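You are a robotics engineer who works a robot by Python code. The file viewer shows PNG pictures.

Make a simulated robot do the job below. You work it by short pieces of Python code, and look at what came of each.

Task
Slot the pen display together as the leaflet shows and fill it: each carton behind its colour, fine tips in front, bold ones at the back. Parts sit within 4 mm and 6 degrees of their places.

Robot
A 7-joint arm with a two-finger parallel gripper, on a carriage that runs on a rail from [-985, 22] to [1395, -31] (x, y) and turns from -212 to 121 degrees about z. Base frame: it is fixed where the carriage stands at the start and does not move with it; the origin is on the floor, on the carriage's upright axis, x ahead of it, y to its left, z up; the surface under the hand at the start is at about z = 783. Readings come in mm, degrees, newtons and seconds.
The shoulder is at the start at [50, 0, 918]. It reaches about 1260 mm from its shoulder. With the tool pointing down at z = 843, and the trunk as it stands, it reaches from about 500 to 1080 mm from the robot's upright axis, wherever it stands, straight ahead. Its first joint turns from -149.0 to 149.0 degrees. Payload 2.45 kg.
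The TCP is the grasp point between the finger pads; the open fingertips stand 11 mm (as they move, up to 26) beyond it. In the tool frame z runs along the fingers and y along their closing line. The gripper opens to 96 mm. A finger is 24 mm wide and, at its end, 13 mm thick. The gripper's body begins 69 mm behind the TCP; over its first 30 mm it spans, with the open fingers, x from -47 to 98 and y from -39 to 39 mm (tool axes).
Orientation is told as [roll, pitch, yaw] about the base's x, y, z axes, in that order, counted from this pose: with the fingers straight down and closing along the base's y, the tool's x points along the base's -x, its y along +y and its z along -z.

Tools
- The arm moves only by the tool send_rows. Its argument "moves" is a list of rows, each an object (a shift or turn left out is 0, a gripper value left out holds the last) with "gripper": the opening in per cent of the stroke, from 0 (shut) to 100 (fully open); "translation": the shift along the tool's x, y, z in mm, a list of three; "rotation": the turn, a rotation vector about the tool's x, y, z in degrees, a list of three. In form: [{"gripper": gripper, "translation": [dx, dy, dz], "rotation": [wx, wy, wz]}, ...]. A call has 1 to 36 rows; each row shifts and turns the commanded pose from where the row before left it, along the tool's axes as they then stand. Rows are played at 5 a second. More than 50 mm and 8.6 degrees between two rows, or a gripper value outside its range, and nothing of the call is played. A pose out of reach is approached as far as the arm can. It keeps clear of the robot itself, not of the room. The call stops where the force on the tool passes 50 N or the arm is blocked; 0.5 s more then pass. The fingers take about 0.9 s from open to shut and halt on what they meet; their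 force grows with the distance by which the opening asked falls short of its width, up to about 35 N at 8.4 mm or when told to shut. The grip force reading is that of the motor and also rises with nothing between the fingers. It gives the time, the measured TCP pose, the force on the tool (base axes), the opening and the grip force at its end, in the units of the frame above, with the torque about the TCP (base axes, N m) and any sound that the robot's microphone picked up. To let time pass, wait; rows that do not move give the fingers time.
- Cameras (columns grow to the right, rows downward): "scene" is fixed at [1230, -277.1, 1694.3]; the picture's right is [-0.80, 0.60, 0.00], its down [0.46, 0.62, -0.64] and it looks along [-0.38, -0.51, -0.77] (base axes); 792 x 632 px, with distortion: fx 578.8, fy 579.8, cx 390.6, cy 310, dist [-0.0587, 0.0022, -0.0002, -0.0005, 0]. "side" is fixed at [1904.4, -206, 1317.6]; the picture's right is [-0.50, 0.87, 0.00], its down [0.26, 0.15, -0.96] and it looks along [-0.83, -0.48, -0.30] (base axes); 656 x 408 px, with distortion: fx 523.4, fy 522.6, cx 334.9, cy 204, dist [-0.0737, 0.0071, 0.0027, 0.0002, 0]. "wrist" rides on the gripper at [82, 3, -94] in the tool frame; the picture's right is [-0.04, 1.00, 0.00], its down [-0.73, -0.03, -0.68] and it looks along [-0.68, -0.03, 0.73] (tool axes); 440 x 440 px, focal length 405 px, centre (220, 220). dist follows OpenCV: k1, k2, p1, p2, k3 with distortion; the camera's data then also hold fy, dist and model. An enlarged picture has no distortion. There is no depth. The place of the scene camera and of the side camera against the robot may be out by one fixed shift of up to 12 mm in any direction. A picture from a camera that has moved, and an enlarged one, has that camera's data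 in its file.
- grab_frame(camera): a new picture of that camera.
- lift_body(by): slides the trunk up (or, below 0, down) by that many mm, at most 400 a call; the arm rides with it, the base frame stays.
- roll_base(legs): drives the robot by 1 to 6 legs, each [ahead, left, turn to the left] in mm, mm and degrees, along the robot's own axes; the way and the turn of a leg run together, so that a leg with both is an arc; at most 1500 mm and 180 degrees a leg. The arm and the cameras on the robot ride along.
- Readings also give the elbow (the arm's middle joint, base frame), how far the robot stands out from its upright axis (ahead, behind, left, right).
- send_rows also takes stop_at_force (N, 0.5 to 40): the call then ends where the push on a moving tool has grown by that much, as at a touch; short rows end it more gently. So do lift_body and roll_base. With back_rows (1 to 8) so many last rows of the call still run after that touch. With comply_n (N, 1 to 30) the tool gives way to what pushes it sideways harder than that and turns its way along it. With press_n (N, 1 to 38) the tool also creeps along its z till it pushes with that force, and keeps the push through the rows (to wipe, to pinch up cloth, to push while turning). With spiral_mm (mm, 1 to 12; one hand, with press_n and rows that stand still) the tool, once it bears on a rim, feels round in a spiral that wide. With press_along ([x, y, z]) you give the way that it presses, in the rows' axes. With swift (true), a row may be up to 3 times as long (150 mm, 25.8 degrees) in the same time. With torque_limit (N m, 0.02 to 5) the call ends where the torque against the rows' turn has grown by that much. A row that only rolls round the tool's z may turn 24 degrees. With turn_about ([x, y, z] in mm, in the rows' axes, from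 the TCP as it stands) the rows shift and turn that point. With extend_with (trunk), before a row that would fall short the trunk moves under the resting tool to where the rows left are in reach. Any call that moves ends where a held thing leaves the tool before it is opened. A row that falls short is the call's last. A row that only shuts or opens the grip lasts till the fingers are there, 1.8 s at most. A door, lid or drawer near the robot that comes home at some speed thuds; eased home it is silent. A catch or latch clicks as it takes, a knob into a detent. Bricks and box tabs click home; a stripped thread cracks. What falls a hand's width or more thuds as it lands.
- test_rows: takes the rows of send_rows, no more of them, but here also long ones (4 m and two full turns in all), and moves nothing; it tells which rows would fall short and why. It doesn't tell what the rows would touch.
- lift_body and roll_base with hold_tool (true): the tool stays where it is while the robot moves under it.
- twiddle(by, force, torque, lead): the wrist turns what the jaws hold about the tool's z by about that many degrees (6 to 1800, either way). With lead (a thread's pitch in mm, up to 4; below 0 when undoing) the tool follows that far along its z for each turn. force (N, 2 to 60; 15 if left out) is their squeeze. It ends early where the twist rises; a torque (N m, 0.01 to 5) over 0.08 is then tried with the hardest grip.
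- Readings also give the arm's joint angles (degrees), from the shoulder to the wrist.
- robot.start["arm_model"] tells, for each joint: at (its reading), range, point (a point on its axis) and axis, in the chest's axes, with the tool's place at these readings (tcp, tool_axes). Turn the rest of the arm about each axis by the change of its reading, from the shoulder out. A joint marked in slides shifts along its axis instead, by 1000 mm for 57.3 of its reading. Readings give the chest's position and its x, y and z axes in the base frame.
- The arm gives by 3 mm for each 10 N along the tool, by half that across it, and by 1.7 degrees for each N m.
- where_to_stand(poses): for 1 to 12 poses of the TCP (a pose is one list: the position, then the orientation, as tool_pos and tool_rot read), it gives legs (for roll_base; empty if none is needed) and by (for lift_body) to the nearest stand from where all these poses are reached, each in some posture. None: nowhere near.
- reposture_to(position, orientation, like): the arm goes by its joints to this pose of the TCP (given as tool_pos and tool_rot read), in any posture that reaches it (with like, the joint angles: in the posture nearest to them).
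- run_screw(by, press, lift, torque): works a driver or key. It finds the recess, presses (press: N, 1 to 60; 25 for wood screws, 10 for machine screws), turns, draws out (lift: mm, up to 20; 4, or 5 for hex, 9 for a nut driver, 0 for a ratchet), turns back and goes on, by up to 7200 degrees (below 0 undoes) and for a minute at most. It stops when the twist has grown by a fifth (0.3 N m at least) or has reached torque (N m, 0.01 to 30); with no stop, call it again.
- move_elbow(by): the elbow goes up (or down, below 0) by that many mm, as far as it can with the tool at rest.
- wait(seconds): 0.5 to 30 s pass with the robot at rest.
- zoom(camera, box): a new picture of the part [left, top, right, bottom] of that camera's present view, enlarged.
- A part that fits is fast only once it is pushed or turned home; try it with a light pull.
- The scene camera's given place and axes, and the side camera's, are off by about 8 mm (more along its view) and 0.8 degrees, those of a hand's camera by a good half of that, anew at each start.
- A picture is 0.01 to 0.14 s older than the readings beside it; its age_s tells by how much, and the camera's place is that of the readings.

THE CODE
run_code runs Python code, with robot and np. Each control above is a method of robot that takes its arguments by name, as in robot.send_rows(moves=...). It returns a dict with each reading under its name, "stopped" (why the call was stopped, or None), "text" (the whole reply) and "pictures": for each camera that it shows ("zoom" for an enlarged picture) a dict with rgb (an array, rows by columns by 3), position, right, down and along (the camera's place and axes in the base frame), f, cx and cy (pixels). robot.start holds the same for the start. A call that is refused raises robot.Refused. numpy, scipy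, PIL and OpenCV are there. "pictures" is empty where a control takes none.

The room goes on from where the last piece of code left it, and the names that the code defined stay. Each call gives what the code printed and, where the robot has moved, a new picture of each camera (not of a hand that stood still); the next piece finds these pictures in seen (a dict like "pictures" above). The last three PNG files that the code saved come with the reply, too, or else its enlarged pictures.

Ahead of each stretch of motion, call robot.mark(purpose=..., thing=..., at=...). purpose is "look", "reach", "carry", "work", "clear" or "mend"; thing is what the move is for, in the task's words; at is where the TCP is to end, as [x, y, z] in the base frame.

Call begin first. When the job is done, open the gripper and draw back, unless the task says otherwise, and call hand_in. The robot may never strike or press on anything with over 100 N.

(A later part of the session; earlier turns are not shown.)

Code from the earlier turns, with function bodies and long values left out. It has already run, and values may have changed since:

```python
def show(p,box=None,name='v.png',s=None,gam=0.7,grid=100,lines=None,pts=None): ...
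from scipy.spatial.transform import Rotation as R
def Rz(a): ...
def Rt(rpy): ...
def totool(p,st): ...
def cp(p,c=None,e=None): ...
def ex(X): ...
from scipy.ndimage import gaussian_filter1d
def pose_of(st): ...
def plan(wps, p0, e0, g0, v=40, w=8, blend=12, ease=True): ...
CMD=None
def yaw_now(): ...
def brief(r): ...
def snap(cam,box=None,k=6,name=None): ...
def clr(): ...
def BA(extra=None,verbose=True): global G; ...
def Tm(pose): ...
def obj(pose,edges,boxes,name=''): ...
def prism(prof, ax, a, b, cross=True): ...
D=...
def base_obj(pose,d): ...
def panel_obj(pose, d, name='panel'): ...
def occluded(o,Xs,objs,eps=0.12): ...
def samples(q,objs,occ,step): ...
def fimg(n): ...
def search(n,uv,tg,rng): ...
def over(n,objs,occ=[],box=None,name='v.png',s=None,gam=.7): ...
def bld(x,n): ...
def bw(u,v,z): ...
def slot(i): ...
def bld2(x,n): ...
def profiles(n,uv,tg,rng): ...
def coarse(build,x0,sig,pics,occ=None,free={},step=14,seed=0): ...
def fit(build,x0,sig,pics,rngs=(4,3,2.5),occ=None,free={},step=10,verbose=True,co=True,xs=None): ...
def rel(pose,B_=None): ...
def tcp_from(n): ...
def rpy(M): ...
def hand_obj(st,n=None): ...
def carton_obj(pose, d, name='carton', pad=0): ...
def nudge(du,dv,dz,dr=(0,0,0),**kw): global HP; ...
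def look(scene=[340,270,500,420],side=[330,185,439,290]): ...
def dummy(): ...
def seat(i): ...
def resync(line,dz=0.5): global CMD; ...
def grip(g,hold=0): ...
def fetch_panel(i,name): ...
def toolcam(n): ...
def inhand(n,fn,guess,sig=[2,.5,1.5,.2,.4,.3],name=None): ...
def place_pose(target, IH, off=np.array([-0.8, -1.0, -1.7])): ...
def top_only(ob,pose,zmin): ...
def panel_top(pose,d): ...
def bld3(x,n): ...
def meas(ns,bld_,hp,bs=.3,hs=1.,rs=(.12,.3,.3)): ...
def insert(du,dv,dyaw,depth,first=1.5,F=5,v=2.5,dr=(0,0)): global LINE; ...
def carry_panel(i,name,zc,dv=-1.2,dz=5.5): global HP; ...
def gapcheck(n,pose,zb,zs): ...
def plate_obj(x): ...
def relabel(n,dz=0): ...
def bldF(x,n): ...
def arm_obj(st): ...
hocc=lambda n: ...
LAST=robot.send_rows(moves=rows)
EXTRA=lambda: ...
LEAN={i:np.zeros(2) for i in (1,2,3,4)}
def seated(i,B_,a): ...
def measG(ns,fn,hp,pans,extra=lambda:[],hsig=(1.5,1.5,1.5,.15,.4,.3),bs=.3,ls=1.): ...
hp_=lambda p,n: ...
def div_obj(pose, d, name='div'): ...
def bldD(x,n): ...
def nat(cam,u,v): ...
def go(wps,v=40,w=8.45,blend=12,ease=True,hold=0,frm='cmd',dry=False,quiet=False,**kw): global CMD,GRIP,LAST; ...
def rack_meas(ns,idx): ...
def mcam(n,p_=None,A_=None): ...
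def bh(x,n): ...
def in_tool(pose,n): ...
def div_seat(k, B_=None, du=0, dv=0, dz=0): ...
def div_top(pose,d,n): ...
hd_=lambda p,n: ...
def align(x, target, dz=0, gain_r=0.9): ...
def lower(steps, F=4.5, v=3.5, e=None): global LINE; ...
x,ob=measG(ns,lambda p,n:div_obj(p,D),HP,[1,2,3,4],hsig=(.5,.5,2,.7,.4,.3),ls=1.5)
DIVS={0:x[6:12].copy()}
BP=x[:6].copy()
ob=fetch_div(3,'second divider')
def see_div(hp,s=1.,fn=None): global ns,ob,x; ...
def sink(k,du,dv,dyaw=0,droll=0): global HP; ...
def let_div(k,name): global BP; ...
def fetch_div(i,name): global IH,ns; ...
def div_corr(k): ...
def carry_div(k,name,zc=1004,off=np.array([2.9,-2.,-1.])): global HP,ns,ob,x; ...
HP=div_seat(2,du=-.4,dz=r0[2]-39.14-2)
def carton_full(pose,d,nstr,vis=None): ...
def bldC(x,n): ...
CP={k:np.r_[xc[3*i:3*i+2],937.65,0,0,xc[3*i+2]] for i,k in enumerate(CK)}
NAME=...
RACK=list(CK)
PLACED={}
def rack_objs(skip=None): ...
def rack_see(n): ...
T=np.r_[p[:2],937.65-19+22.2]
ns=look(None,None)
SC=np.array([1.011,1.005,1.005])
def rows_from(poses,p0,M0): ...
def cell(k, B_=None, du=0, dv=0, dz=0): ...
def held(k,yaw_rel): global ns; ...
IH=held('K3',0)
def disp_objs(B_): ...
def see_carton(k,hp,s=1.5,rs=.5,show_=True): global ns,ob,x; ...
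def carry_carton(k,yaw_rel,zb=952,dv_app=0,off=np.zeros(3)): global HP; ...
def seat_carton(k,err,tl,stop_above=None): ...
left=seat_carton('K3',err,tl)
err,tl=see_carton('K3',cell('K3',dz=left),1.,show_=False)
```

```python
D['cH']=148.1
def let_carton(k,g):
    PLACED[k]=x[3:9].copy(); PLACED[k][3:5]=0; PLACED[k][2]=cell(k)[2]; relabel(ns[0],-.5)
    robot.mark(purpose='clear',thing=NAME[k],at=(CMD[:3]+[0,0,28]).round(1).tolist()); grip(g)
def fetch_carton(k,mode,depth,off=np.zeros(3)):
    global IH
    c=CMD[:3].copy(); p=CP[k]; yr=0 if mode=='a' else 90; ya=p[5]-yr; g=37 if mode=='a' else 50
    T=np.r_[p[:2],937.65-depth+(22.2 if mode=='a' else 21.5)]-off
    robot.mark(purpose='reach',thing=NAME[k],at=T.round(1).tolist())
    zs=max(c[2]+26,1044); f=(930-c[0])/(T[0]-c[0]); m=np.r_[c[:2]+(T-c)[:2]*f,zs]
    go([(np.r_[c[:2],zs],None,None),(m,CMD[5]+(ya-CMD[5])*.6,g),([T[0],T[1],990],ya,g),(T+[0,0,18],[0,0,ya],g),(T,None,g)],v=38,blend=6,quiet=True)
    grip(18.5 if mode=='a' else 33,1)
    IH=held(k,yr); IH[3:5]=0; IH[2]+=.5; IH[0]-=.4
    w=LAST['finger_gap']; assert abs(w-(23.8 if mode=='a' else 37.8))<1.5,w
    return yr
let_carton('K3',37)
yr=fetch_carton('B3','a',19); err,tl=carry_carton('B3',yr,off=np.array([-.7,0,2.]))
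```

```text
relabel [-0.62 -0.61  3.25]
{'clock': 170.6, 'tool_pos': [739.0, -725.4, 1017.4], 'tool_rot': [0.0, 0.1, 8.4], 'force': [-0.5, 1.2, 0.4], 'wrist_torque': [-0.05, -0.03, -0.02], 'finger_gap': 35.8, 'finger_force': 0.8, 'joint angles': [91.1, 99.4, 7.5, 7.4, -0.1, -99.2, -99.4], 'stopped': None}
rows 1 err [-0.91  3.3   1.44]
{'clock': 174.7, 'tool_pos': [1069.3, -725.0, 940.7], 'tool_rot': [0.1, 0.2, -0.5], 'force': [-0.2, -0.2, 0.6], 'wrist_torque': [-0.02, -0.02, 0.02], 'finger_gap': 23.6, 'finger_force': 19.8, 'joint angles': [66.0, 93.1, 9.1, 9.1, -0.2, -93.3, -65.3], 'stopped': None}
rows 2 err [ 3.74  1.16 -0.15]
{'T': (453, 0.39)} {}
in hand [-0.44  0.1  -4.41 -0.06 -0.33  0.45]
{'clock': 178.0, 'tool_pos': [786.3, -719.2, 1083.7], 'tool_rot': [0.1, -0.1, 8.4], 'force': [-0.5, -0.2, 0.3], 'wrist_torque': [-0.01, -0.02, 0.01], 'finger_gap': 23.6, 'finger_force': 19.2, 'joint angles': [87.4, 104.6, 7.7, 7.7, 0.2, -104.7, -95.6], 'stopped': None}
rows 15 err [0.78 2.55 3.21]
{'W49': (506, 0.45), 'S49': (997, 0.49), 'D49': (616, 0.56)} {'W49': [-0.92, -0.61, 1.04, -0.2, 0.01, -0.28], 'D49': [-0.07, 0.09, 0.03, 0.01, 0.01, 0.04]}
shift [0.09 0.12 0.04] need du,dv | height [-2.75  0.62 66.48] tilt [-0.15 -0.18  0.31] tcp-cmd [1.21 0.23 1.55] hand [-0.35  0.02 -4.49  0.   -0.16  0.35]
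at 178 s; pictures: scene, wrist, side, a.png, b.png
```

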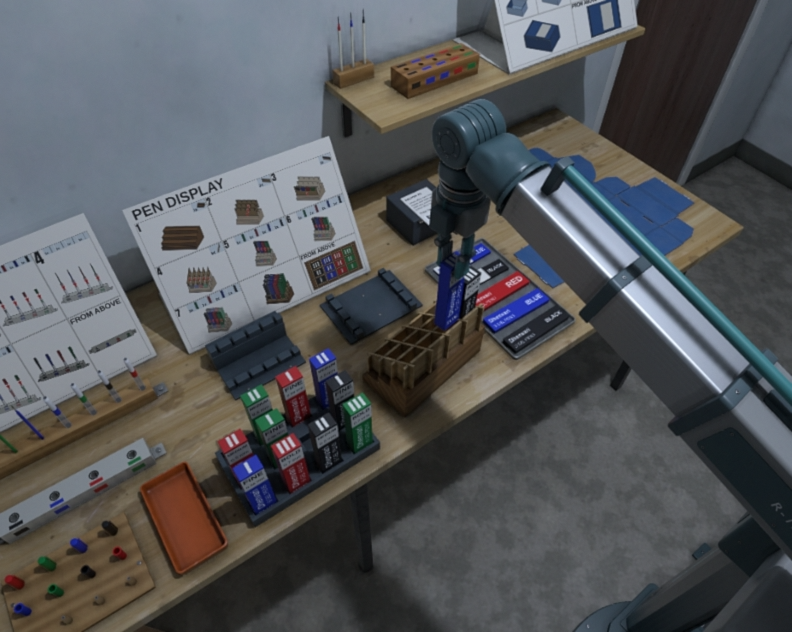

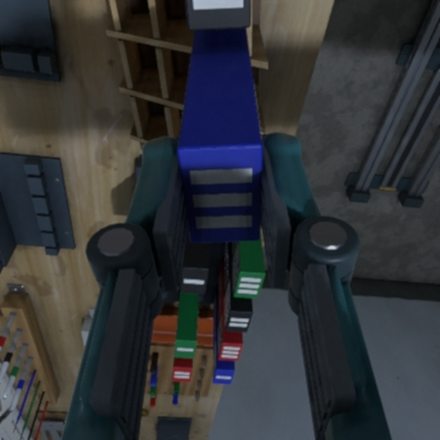

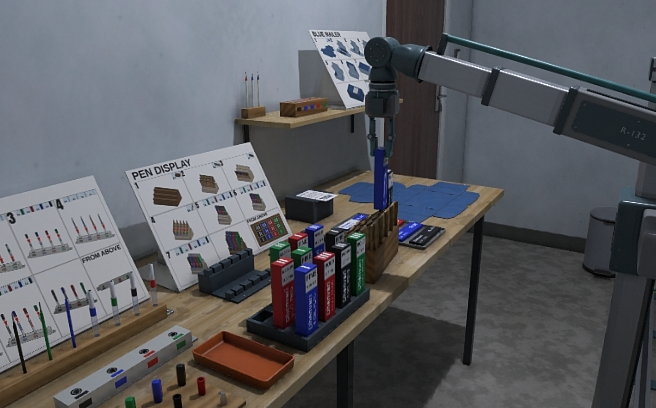

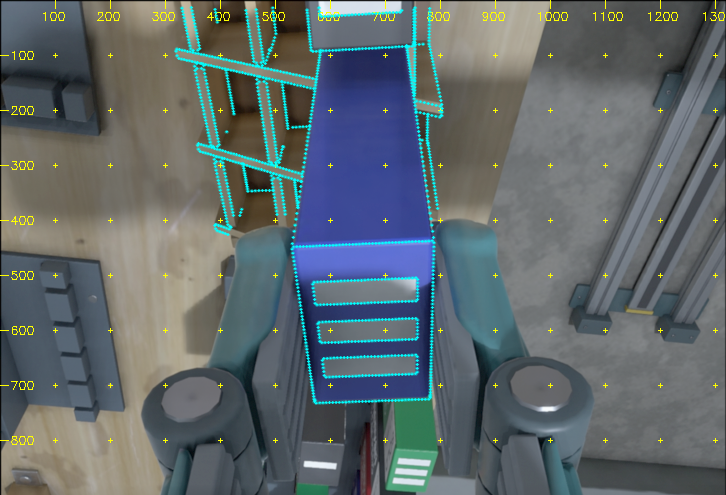

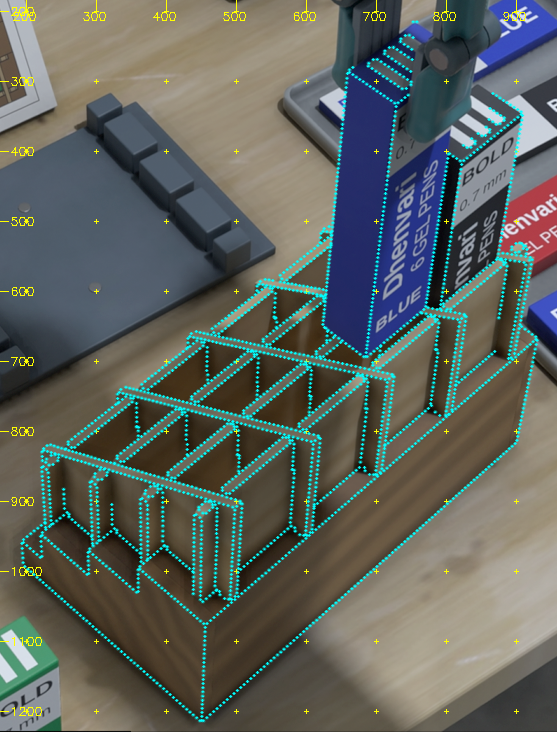

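```python
def seat_carton(k,err,tl,stop_above=None):
    row=int(k[1]); lean=-np.radians((LEAN[row][1]+LEAN[row+1][1])/2)*55
    du,dv=err[0],err[1]+lean*.6; e=CMD[3:6]+[0,0,-tl[2]*.7]
    depth=err[2]+2.5 if stop_above is None else err[2]-stop_above
    dz=lower([(du,dv,-2),(du,dv,-depth)],F=4,v=4.8,e=e); left=err[2]-dz; print('left',round(left,1)); return left
def finish(k,g):
    global err,tl
    left=seat_carton(k,err,tl); err,tl=see_carton(k,cell(k,dz=left),1.,show_=False)
    assert abs(err[2])<1.6,err
    let_carton(k,g)
finish('B3',37)
yr=fetch_carton('R3','a',19); IH[0]+=.3; err,tl=carry_carton('R3',yr,off=np.array([.6,0,1.]))
```

```text
{'clock': 181.7, 'tool_pos': [783.2, -720.1, 1017.0], 'tool_rot': [0.1, -0.1, 8.4], 'force': [0.5, 0.4, 0.7], 'wrist_torque': [-0.04, 0.03, -0.01], 'finger_gap': 23.6, 'finger_force': 20.2, 'joint angles': [87.7, 99.5, 7.3, 7.3, 0.2, -99.5, -95.9], 'stopped': "stopped in row 15: the force on the tool changed by as much as was asked; the commanded pose now lies on the row's line, as far along as the tool got"}
rows 15 err [0.44 1.79 5.49]
went down 66.7
left -0.2
{'W50': (663, 0.56), 'S50': (919, 0.49), 'D50': (575, 0.58)} {'W50': [-1.69, -1.13, 0.63, -0.19, -0.1, -0.34], 'D50': [-0.12, 0.09, 0.12, 0.01, 0.01, 0.02]}
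shift [0.02 0.15 0.03] need du,dv | height [0.79 0.38 0.22] tilt [-0.04 -0.39  0.05] tcp-cmd [-0.17 -0.17  1.99] hand [-0.33 -0.05 -4.49  0.19 -0.3   0.09]
relabel [-0.17 -0.17  1.99]
{'clock': 182.5, 'tool_pos': [783.2, -720.1, 1017.0], 'tool_rot': [0.1, -0.1, 8.4], 'force': [0.0, -0.3, 0.1], 'wrist_torque': [0.02, 0.01, 0.02], 'finger_gap': 35.7, 'finger_force': 0.4, 'joint angles': [87.7, 99.5, 7.3, 7.3, 0.2, -99.5, -95.9], 'stopped': None}
rows 1 err [0.61 1.97 1.72]
{'clock': 186.5, 'tool_pos': [1130.9, -672.8, 944.4], 'tool_rot': [0.2, 0.1, -0.7], 'force': [-1.0, 0.6, 0.1], 'wrist_torque': [0.03, -0.01, -0.01], 'finger_gap': 23.4, 'finger_force': 20.3, 'joint angles': [60.2, 93.3, 8.6, 8.6, 0.1, -93.4, -59.4], 'stopped': None}
rows 2 err [2.71 3.22 3.55]
{'T': (446, 0.34)} {}
in hand [ 1.46 -0.02 -6.32 -0.61 -0.5  -0.13]
{'clock': 188.3, 'tool_pos': [1109.6, -677.7, 1107.7], 'tool_rot': [0.0, 0.0, -0.5], 'force': [0.5, 0.0, 0.3], 'wrist_torque': [-0.02, 0.09, 0.0], 'finger_gap': 17.1, 'finger_force': 0.1, 'joint angles': [61.9, 105.6, 9.2, 9.1, 0.1, -105.6, -61.3], 'stopped': 'stopped in row 7: the held thing left the tool; the commanded pose is now the measured one'}
rows 15 err [284.03  37.78  24.3 ]
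numpy/_core/fromnumeric.py:3860: RuntimeWarning: Mean of empty slice.
  return _methods._mean(a, axis=axis, dtype=dtype,
numpy/_core/_methods.py:144: RuntimeWarning: invalid value encountered in scalar divide
  ret = ret.dtype.type(ret / rcount)
{'W52': (0, nan), 'S52': (0, nan), 'D52': (566, 0.54)} {'W52': [-0.0, -0.0, -0.0, 0.0, -0.0, -0.0], 'D52': [-0.02, 0.03, 0.02, 0.02, 0.0, 0.02]}
Traceback (most recent call last):
  File "code79", line 13, in <module>
    yr=fetch_carton('R3','a',19); IH[0]+=.3; err,tl=carry_carton('R3',yr,off=np.array([.6,0,1.]))
                                                    ~~~~~~~~~~~~^^^^^^^^^^^^^^^^^^^^^^^^^^^^^^^^^
  File "code76", line 31, in carry_carton
    return see_carton(k,HP)
  File "code76", line 16, in see_carton
    t_,M_=tcp_from(ns[0]); print('shift',x[:3],'need du,dv | height',err,'tilt',r_[3:],'tcp-cmd',t_-CMD[:3],'hand',in_tool(x[3:9],ns[0]))
                                                                                                    ~~~^^^^
TypeError: 'NoneType' object is not subscriptable
at 189 s; pictures: scene, wrist, side, _d.png, a.png
```

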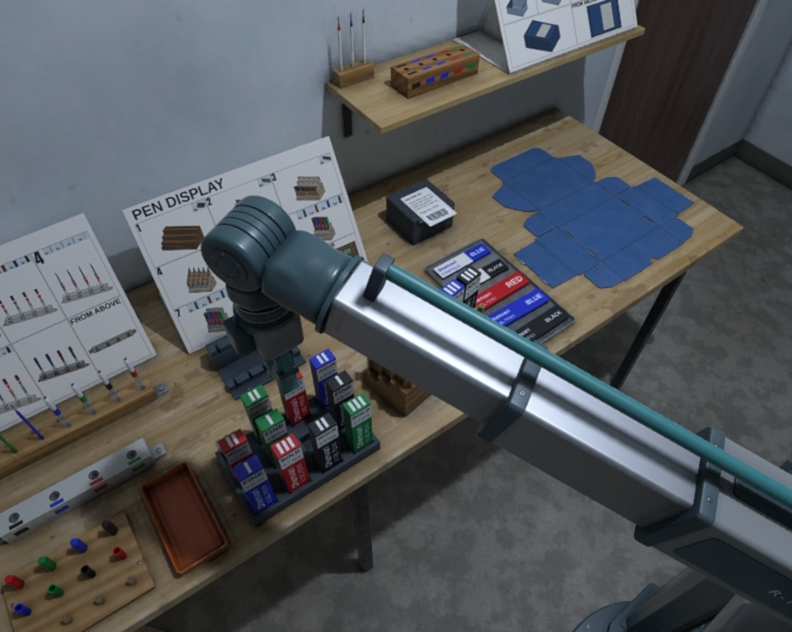

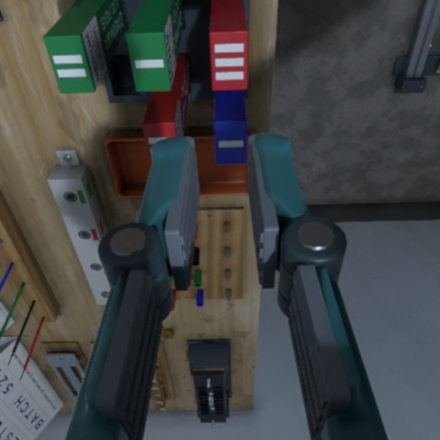

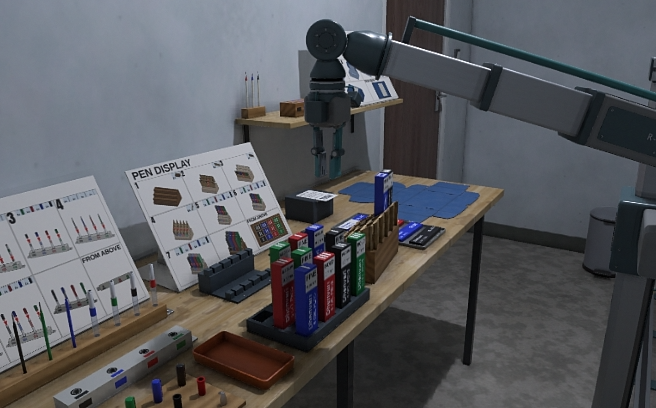

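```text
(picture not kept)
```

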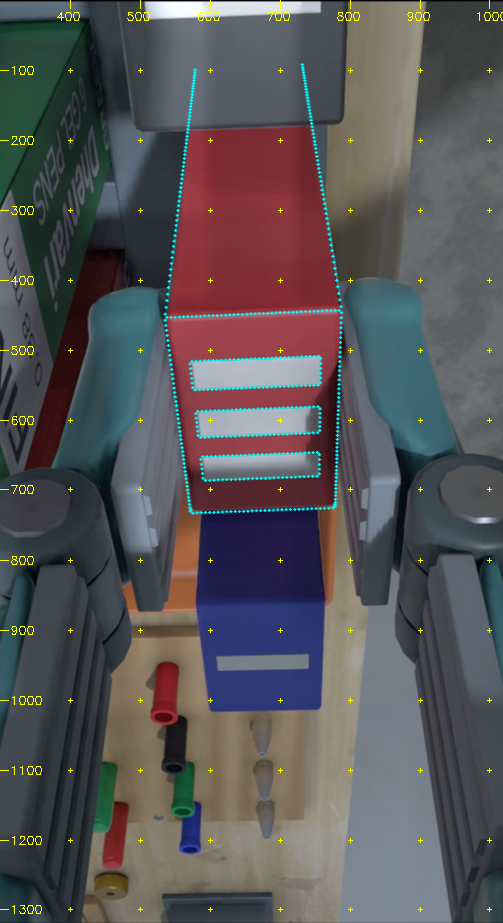

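```python
print(LAST['text']); RACK.append('R3')
ns=look([215,380,385,525],[235,225,380,350]); 
snap('wrist',[170,0,290,150],6,'Wz'); show('Wz',name='a.png',s=1,gam=.6); show(ns[1],name='b.png',s=1,gam=.6); show(ns[2],name='c.png',s=1.2,gam=.6)
```

```text
clock: 188.3
tool_pos: [1109.6, -677.7, 1107.7]
tool_rot: [0.0, 0.0, -0.5]
force: [0.5, 0.0, 0.3]
wrist_torque: [-0.02, 0.09, 0.0]
finger_gap: 17.1
finger_force: 0.1
joint angles: [61.9, 105.6, 9.2, 9.1, 0.1, -105.6, -61.3]
elbow: [1060.5, -593.5, 1300.1]
joints allow a turn about the tool's z of: [230.0, -110.0]
trunk travel left (down, up): [-621.0, 89.0]
robot x, y, heading: [703.7, -14.9, 0.2]
stands out: [906.0, 1900.0, 255.0, 713.0]
chest position: [703.0, -16.1, 1115.3]
chest axes: [[1.0, 0.0031, -0.0016], [-0.0031, 1.0, 0.0], [0.0016, 0.0, 1.0]]
stopped in row 7: the held thing left the tool; the commanded pose is now the measured one
at 189 s; pictures: a.png, b.png, c.png
```

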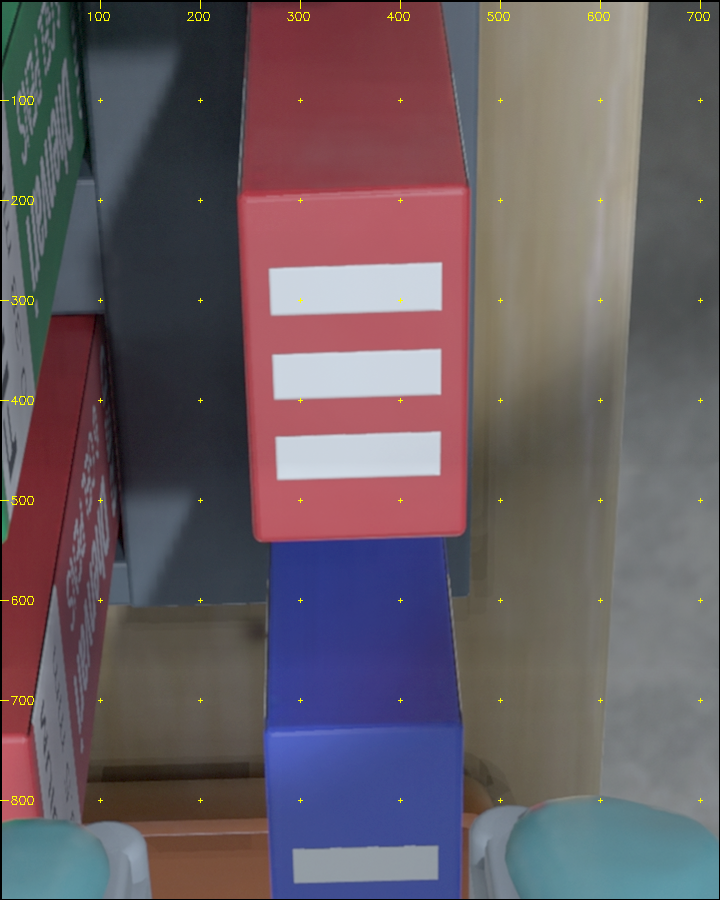

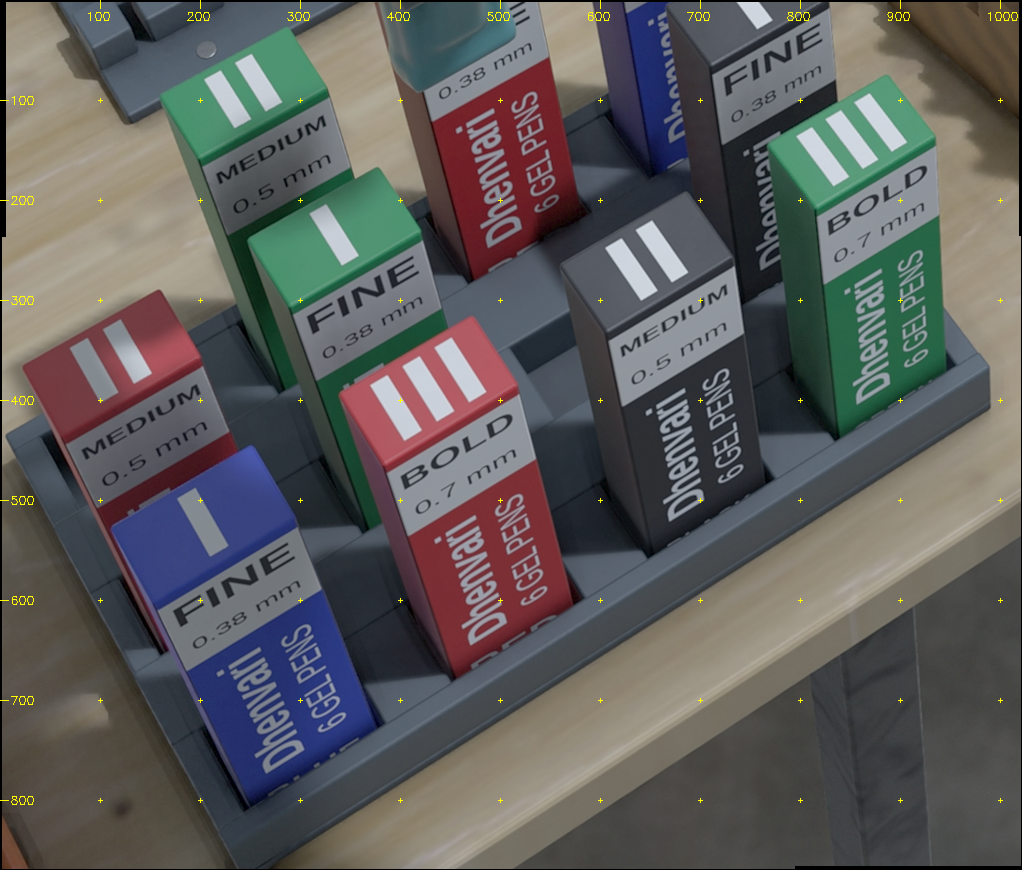

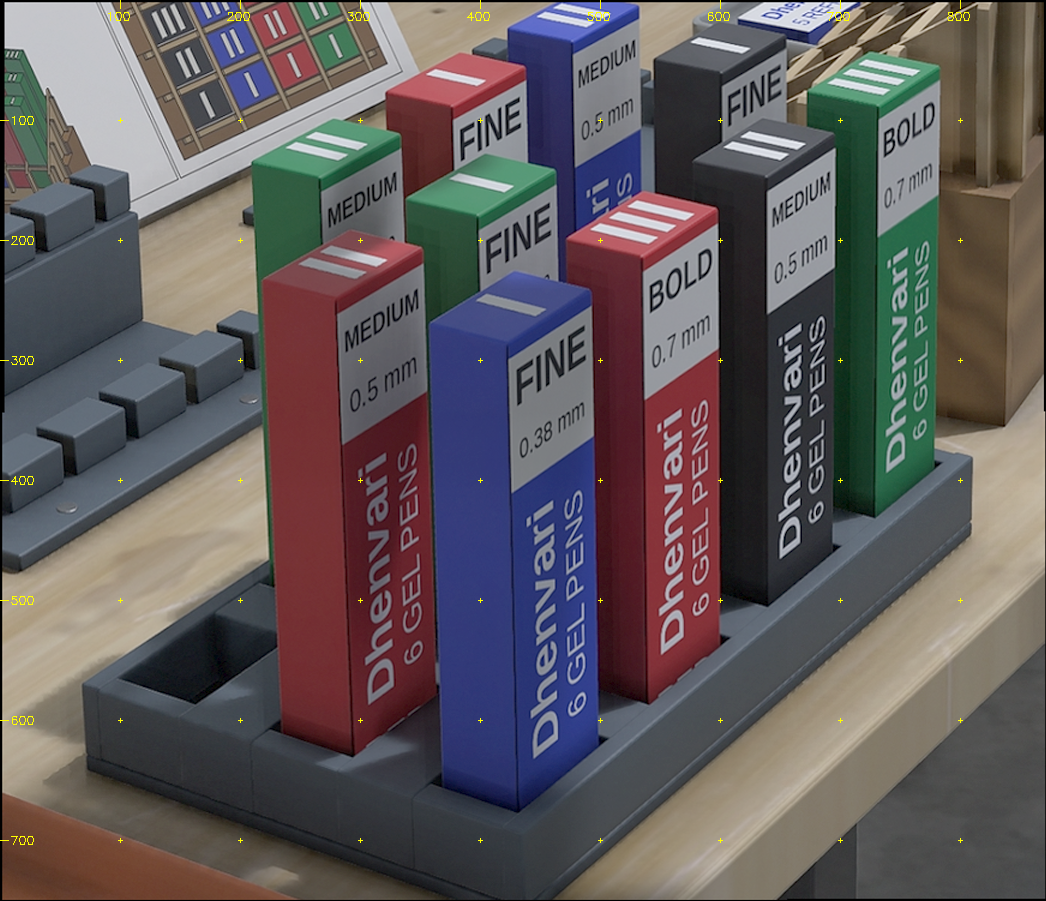

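```python
CMD=np.r_[LAST['tool_pos'],LAST['tool_rot']]; CMD=CMD.astype(float)
b=lambda x,n:rack_objs('R3')+[carton_full(x,D,3,115)]
x3=fit(b,CP['R3'],[1,1,.3,.3,.3,1],ns,occ=hocc,free={ns[0]:[2,2,2,.25,.25,.25],ns[2]:[.5,.5,.5,.02,.02,.02]},step=14); print(x3,CP['R3'])
CP['R3'][[0,1,5]]=x3[[0,1,5]]; relabel(ns[0])
p=CP['R3']; T=np.r_[p[:2],937.65-24+22.2]
robot.mark(purpose='mend',thing=NAME['R3'],at=T.round(1).tolist())
go([([T[0],T[1],1040],[0,0,p[5]],37),(T+[0,0,20],None,37),(T,None,37)],v=36,blend=6); grip(0,1)
r=go([(T+[0,0,34],None,None)],v=5,ease=False,stop_at_force=12); print(robot.wait(seconds=0.5)['force'] if r['stopped'] else '')
```

```text
{'W53': (354, 0.44), 'S53': (706, 0.44), 'D53': (684, 0.32)} {'W53': [-0.52, -2.5, -1.57, -0.09, -0.06, -0.07], 'D53': [-0.11, -0.4, 0.13, -0.0, 0.01, -0.02]}
[1128.76 -676.1   937.72   -0.03   -0.12   -0.91] [1128.19 -676.02  937.65    0.      0.     -0.87]
relabel [-4.03 -1.5  -0.29]
{'clock': 191.3, 'tool_pos': [1131.3, -673.1, 935.6], 'tool_rot': [0.1, -0.1, -0.9], 'force': [-0.3, -0.5, -0.6], 'wrist_torque': [-0.02, -0.02, 0.02], 'finger_gap': 35.2, 'finger_force': 0.1, 'joint angles': [60.2, 92.7, 8.7, 8.6, 0.2, -92.7, -59.2], 'stopped': None}
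rows 7 err [ 2.54  3.   -0.25]
{'clock': 192.2, 'tool_pos': [1131.3, -673.1, 935.6], 'tool_rot': [0.1, -0.1, -0.9], 'force': [-0.5, -0.5, 0.3], 'wrist_torque': [-0.03, -0.01, 0.0], 'finger_gap': 23.4, 'finger_force': 35.1, 'joint angles': [60.2, 92.7, 8.7, 8.6, 0.2, -92.7, -59.2], 'stopped': None}
rows 2 err [ 2.54  3.   -0.25]
{'clock': 194.1, 'tool_pos': [1132.3, -674.8, 971.2], 'tool_rot': [0.1, -0.1, -0.9], 'force': [0.4, -0.2, 0.3], 'wrist_torque': [-0.01, -0.05, 0.01], 'finger_gap': 23.4, 'finger_force': 34.5, 'joint angles': [60.2, 95.3, 8.7, 8.7, 0.2, -95.3, -59.1], 'stopped': None}
rows 7 err [3.54 1.3  1.35]
at 194 s; pictures: scene, wrist, side
```

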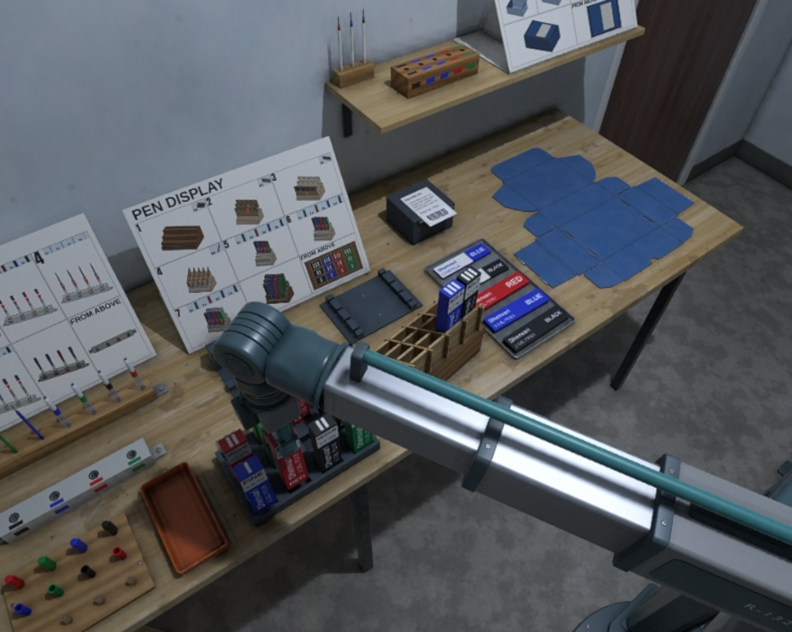

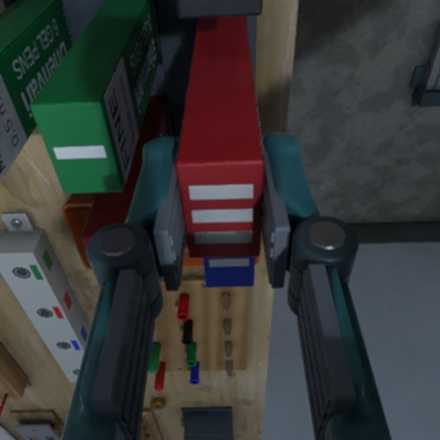

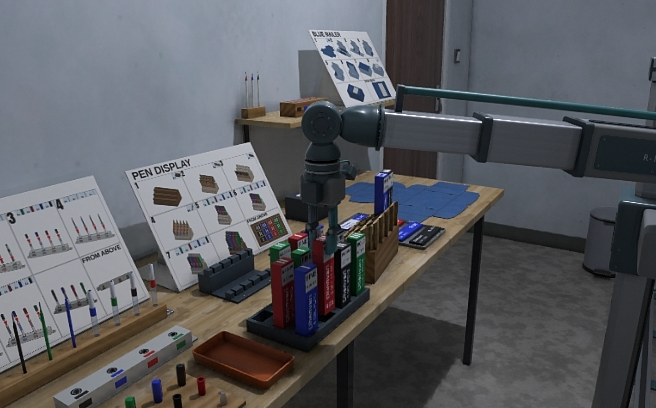

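```python
def plan(wps,p0,e0,g0,v=40,w=8,blend=12,ease=True):
    K=[np.r_[p0,e0,g0]]; vs=[]
    for wp in wps:
        q,e,g=wp[:3]; vs.append(wp[3] if len(wp)>3 else v)
        K.append(np.r_[q,K[-1][3:6] if e is None else ([0,0,e] if np.isscalar(e) else e),K[-1][6] if g is None else g])
    K=np.array(K,float); d=np.diff(K,axis=0)
    c=np.maximum(np.maximum(np.linalg.norm(d[:,:3],axis=1)/np.array(vs),np.linalg.norm(d[:,3:6],axis=1)/w),1e-3)
    s=np.r_[0,np.cumsum(c)]; N=2000; t=np.linspace(0,s[-1],N)
    Y=np.stack([np.interp(t,s,K[:,j]) for j in range(7)],1)
    if blend and len(K)>2:
        sg=min(blend/v/(s[-1]/N),N/8); m=int(4*sg)+1
        Ye=np.r_[2*Y[0]-Y[m:0:-1],Y,2*Y[-1]-Y[-2:-m-2:-1]]; Y=gaussian_filter1d(Ye,sg,axis=0)[m:-m]
    if ease and s[-1]>1.5:
        n=int(np.ceil(s[-1]+1.4)); sp=np.ones(n); sp[0]=.5; sp[-1]=.3; sp[-2]=min(sp[-2],.8)
    else: n=int(np.ceil(s[-1]-1e-6)); sp=np.ones(n)
    u=np.cumsum(sp)/sp.sum()*s[-1]
    Zs=np.stack([np.interp(u,t,Y[:,j]) for j in range(7)],1); Zs[-1]=K[-1]
    return [(z[:3],Rt(z[3:6]),z[6]) for z in Zs],K[-1]
def carry_carton(k,yaw_rel,zb=952,dv_app=0,off=np.zeros(3),out=False):
    global HP
    RACK.remove(k); HP=cell(k,dz=67.5); ya=HP[5]-yaw_rel; c=CMD[:3].copy()
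    T=HP[:3]-Rz(ya)@IH[:3]-off; zt=zb+D['cH']-IH[2]; nv=Rz(BP[5])[:,1]
    robot.mark(purpose='carry',thing=NAME[k],at=(T-[0,0,67]).round(1).tolist())
    z1=948+D['cH']-IH[2]; A=np.r_[T[:2]+nv[:2]*dv_app,zt]; dirn=(A-c)[:2]/np.linalg.norm((A-c)[:2])
    wps=[] if out else [(c+[0,0,30],None,None,11)]
    wps+=[(np.r_[c[:2],z1],None,None,32),(np.r_[c[:2]+dirn*25,max(z1+10,min(zt,z1+30))],None,None,30)]
    if zt>z1+30: wps.append((np.r_[A[:2]+(c[:2]-A[:2])*np.clip((945-A[0])/(c[0]-A[0]),.2,.7),zt+3],(CMD[5]+ya)/2,None))
    wps+=[(A,ya,None),(T+nv*dv_app*.15+[0,0,min(18,(zt-T[2])/2)],ya,None,26),(T,[CMD[3],CMD[4],ya],None,18)]
    r=go(wps,v=38,blend=5,hold=1); assert not r['stopped']
    return see_carton(k,HP)
def held(k,yaw_rel,zg=None):
    global ns
    ns=look(None,None)
    g=np.r_[0,0,CP[k][2]-CMD[2] if zg is None else zg,0,0,yaw_rel]
    ih=inhand(ns[0],lambda p,d:carton_full(p,d,int(k[1]),100),g,[2,1,1.5,.3,.3,.7]); print('in hand',ih); return ih
IH=held('R3',0,1.8); IH[3:5]=0
err,tl=carry_carton('R3',0,off=np.array([-.5,0,1.]),out=True)
```

```text
{'T': (489, 0.39)} {}
in hand [ 0.47 -0.01  1.67  0.27 -0.53  0.1 ]
{'clock': 197.5, 'tool_pos': [827.0, -713.8, 1077.1], 'tool_rot': [0.1, 0.0, 8.2], 'force': [0.3, 0.0, -1.8], 'wrist_torque': [0.02, 0.01, 0.0], 'finger_gap': 23.4, 'finger_force': 35.5, 'joint angles': [84.0, 104.2, 7.6, 7.6, 0.0, -104.4, -92.1], 'stopped': None}
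rows 16 err [-0.55  1.56  1.19]
{'W55': (511, 0.43), 'S55': (958, 0.64), 'D55': (650, 0.55)} {'W55': [-1.1, -0.96, 0.89, -0.29, -0.0, -0.17], 'D55': [-0.04, 0.1, -0.08, 0.02, 0.01, 0.03]}
shift [0.07 0.07 0.09] need du,dv | height [ 1.02  0.71 62.86] tilt [-0.15 -0.21  0.13] tcp-cmd [-1.72 -0.56  0.13] hand [ 0.32  0.13 -2.11 -0.11 -0.17  0.34]
at 198 s; pictures: scene, wrist, side, a.png, b.png
```

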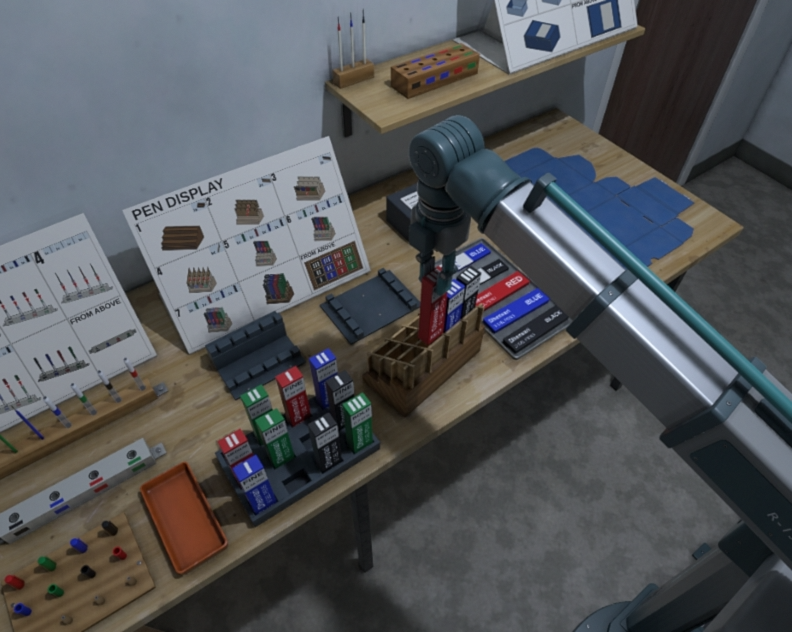

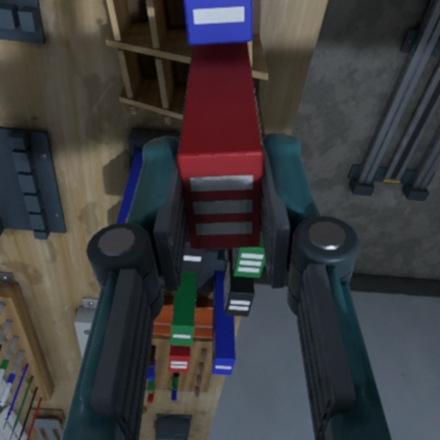

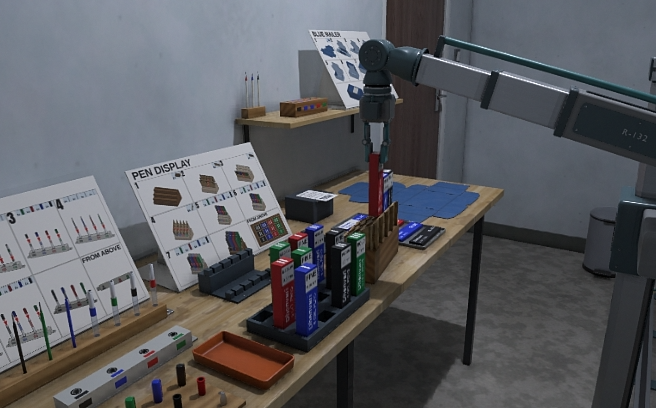

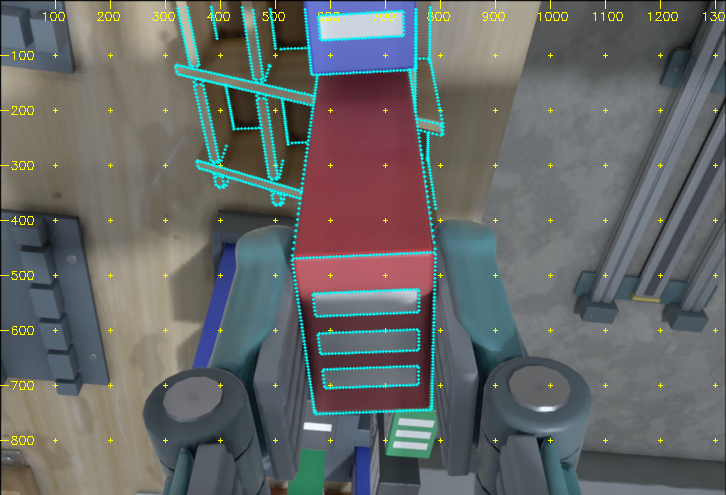

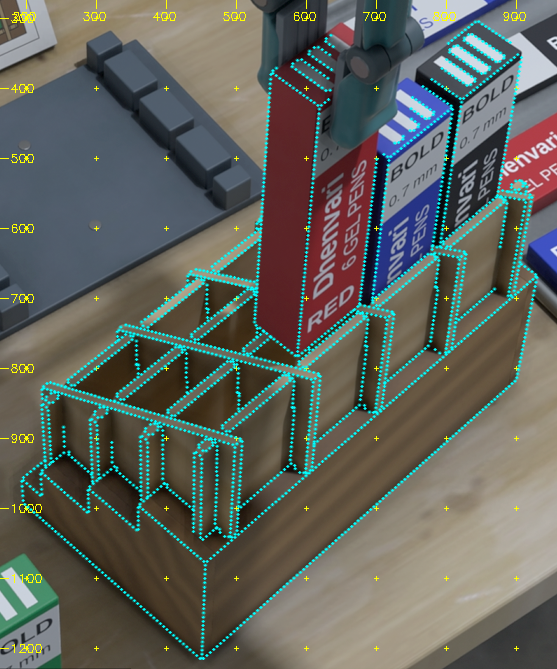

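```python
left=seat_carton('R3',err,tl); err,tl=see_carton('R3',cell('R3',dz=left),1.5,show_=False)
```

```text
{'clock': 201.1, 'tool_pos': [827.4, -712.7, 1013.4], 'tool_rot': [0.1, 0.0, 8.1], 'force': [0.2, 0.1, 0.0], 'wrist_torque': [0.0, -0.01, -0.01], 'finger_gap': 23.4, 'finger_force': 34.3, 'joint angles': [83.9, 99.3, 7.2, 7.1, 0.0, -99.4, -91.9], 'stopped': "stopped in row 14: the force on the tool changed by as much as was asked; the commanded pose now lies on the row's line, as far along as the tool got"}
rows 14 err [-1.11  2.17  2.84]
went down 63.7
left -0.8
{'W56': (610, 0.51), 'S56': (776, 0.64), 'D56': (548, 0.59)} {'W56': [-1.87, -1.6, 0.33, -0.29, -0.03, -0.29], 'D56': [0.02, 0.06, 0.06, 0.01, 0.0, 0.02]}
shift [0.01 0.05 0.11] need du,dv | height [-1.62 -1.12 -0.  ] tilt [-0.02 -0.51 -0.03] tcp-cmd [-1.18  0.79  1.04] hand [ 0.39  0.05 -2.18  0.16 -0.45  0.26]
at 201 s; pictures: scene, wrist, side, _d.png
```

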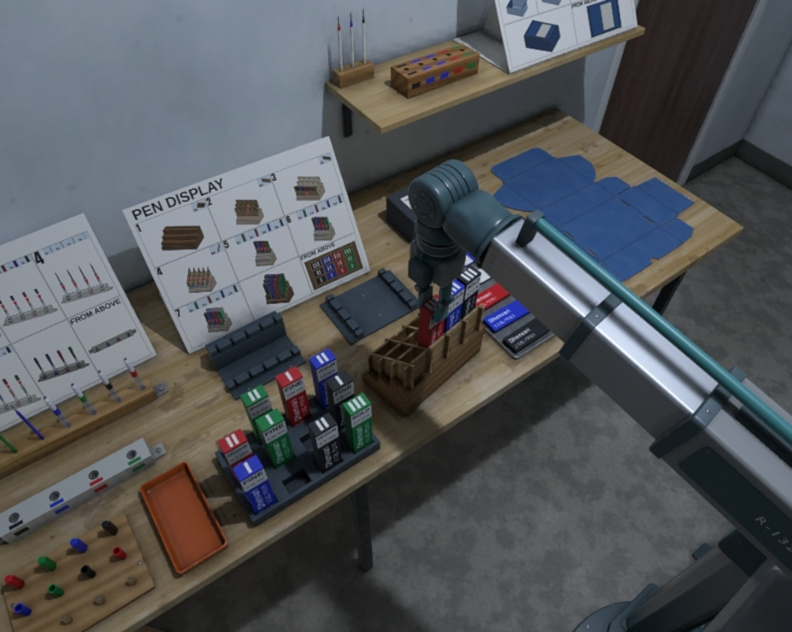

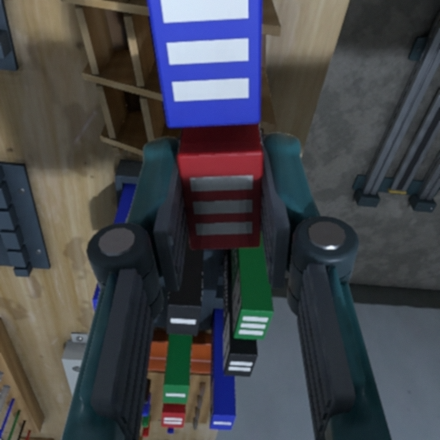

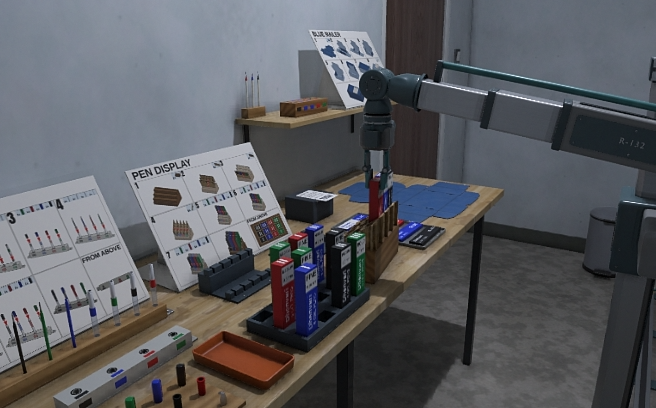

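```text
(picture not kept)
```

```python
def fetch_carton(k,mode,depth,off=np.zeros(3)):
    global IH
    c=CMD[:3].copy(); p=CP[k]; yr=0 if mode=='a' else 90; ya=p[5]-yr; g=37 if mode=='a' else 50
    T=np.r_[p[:2],937.65-depth+(22.2 if mode=='a' else 21.5)]-off
    robot.mark(purpose='reach',thing=NAME[k],at=T.round(1).tolist())
    zs=max(c[2]+26,1044); f=np.clip((940-c[0])/(T[0]-c[0]),.3,.8); m=np.r_[c[:2]+(T-c)[:2]*f,zs]
    r=go([(np.r_[c[:2],zs],None,None,26),(m,CMD[5]+(ya-CMD[5])*.6,g),([T[0],T[1],992],ya,g),(T+[0,0,18],[0,0,ya],g,28),(T,None,g,16)],v=38,blend=6,quiet=True); assert not r['stopped']
    grip(0,1)
    IH=held(k,yr); IH[3:5]=0
    w=LAST['finger_gap']; assert abs(w-(23.6 if mode=='a' else 37.6))<1.5,w
    return yr
x[3:9]=cell('R3',du=.8,dv=.6); let_carton('R3',37)
yr=fetch_carton('G3','a',23); err,tl=carry_carton('G3',yr,off=np.array([0,0,0.]))
```

```text
relabel [-1.18  0.79  1.04]
{'clock': 201.9, 'tool_pos': [827.4, -712.7, 1013.4], 'tool_rot': [0.1, 0.0, 8.1], 'force': [0.6, 0.7, 0.3], 'wrist_torque': [0.01, 0.0, 0.01], 'finger_gap': 35.3, 'finger_force': 0.0, 'joint angles': [83.9, 99.3, 7.2, 7.1, 0.0, -99.4, -91.9], 'stopped': None}
rows 1 err [0.07 1.38 0.65]
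{'clock': 205.6, 'tool_pos': [1009.0, -670.2, 937.5], 'tool_rot': [0.2, -0.1, -1.0], 'force': [0.2, 0.0, 0.0], 'wrist_torque': [0.02, -0.02, 0.02], 'finger_gap': 23.5, 'finger_force': 34.9, 'joint angles': [68.8, 93.1, 7.0, 7.0, 0.1, -93.2, -67.6], 'stopped': None}
rows 2 err [3.51 3.1  0.65]
{'T': (484, 0.48)} {}
in hand [-0.59 -0.11 -0.49 -0.29 -0.46 -0.43]
{'clock': 208.8, 'tool_pos': [871.9, -705.2, 1080.1], 'tool_rot': [-0.2, -0.2, 7.9], 'force': [-0.6, -0.7, 0.5], 'wrist_torque': [0.04, -0.04, -0.01], 'finger_gap': 23.5, 'finger_force': 34.9, 'joint angles': [80.4, 104.5, 7.5, 7.5, 0.2, -104.3, -88.2], 'stopped': None}
rows 15 err [0.26 3.43 1.03]
{'W58': (383, 0.45), 'S58': (837, 0.69), 'D58': (727, 0.55)} {'W58': [-1.83, -1.64, 1.12, -0.25, 0.16, -0.08], 'D58': [-0.1, -0.01, -0.16, 0.01, 0.01, 0.01]}
shift [-0.05  0.06  0.12] need du,dv | height [ 0.47  0.05 67.83] tilt [-0.45 -0.25 -0.12] tcp-cmd [-0.54  0.76 -0.48] hand [-1.27  0.37  0.32 -0.23 -0.17  0.32]
at 209 s; pictures: scene, wrist, side, a.png, b.png
```

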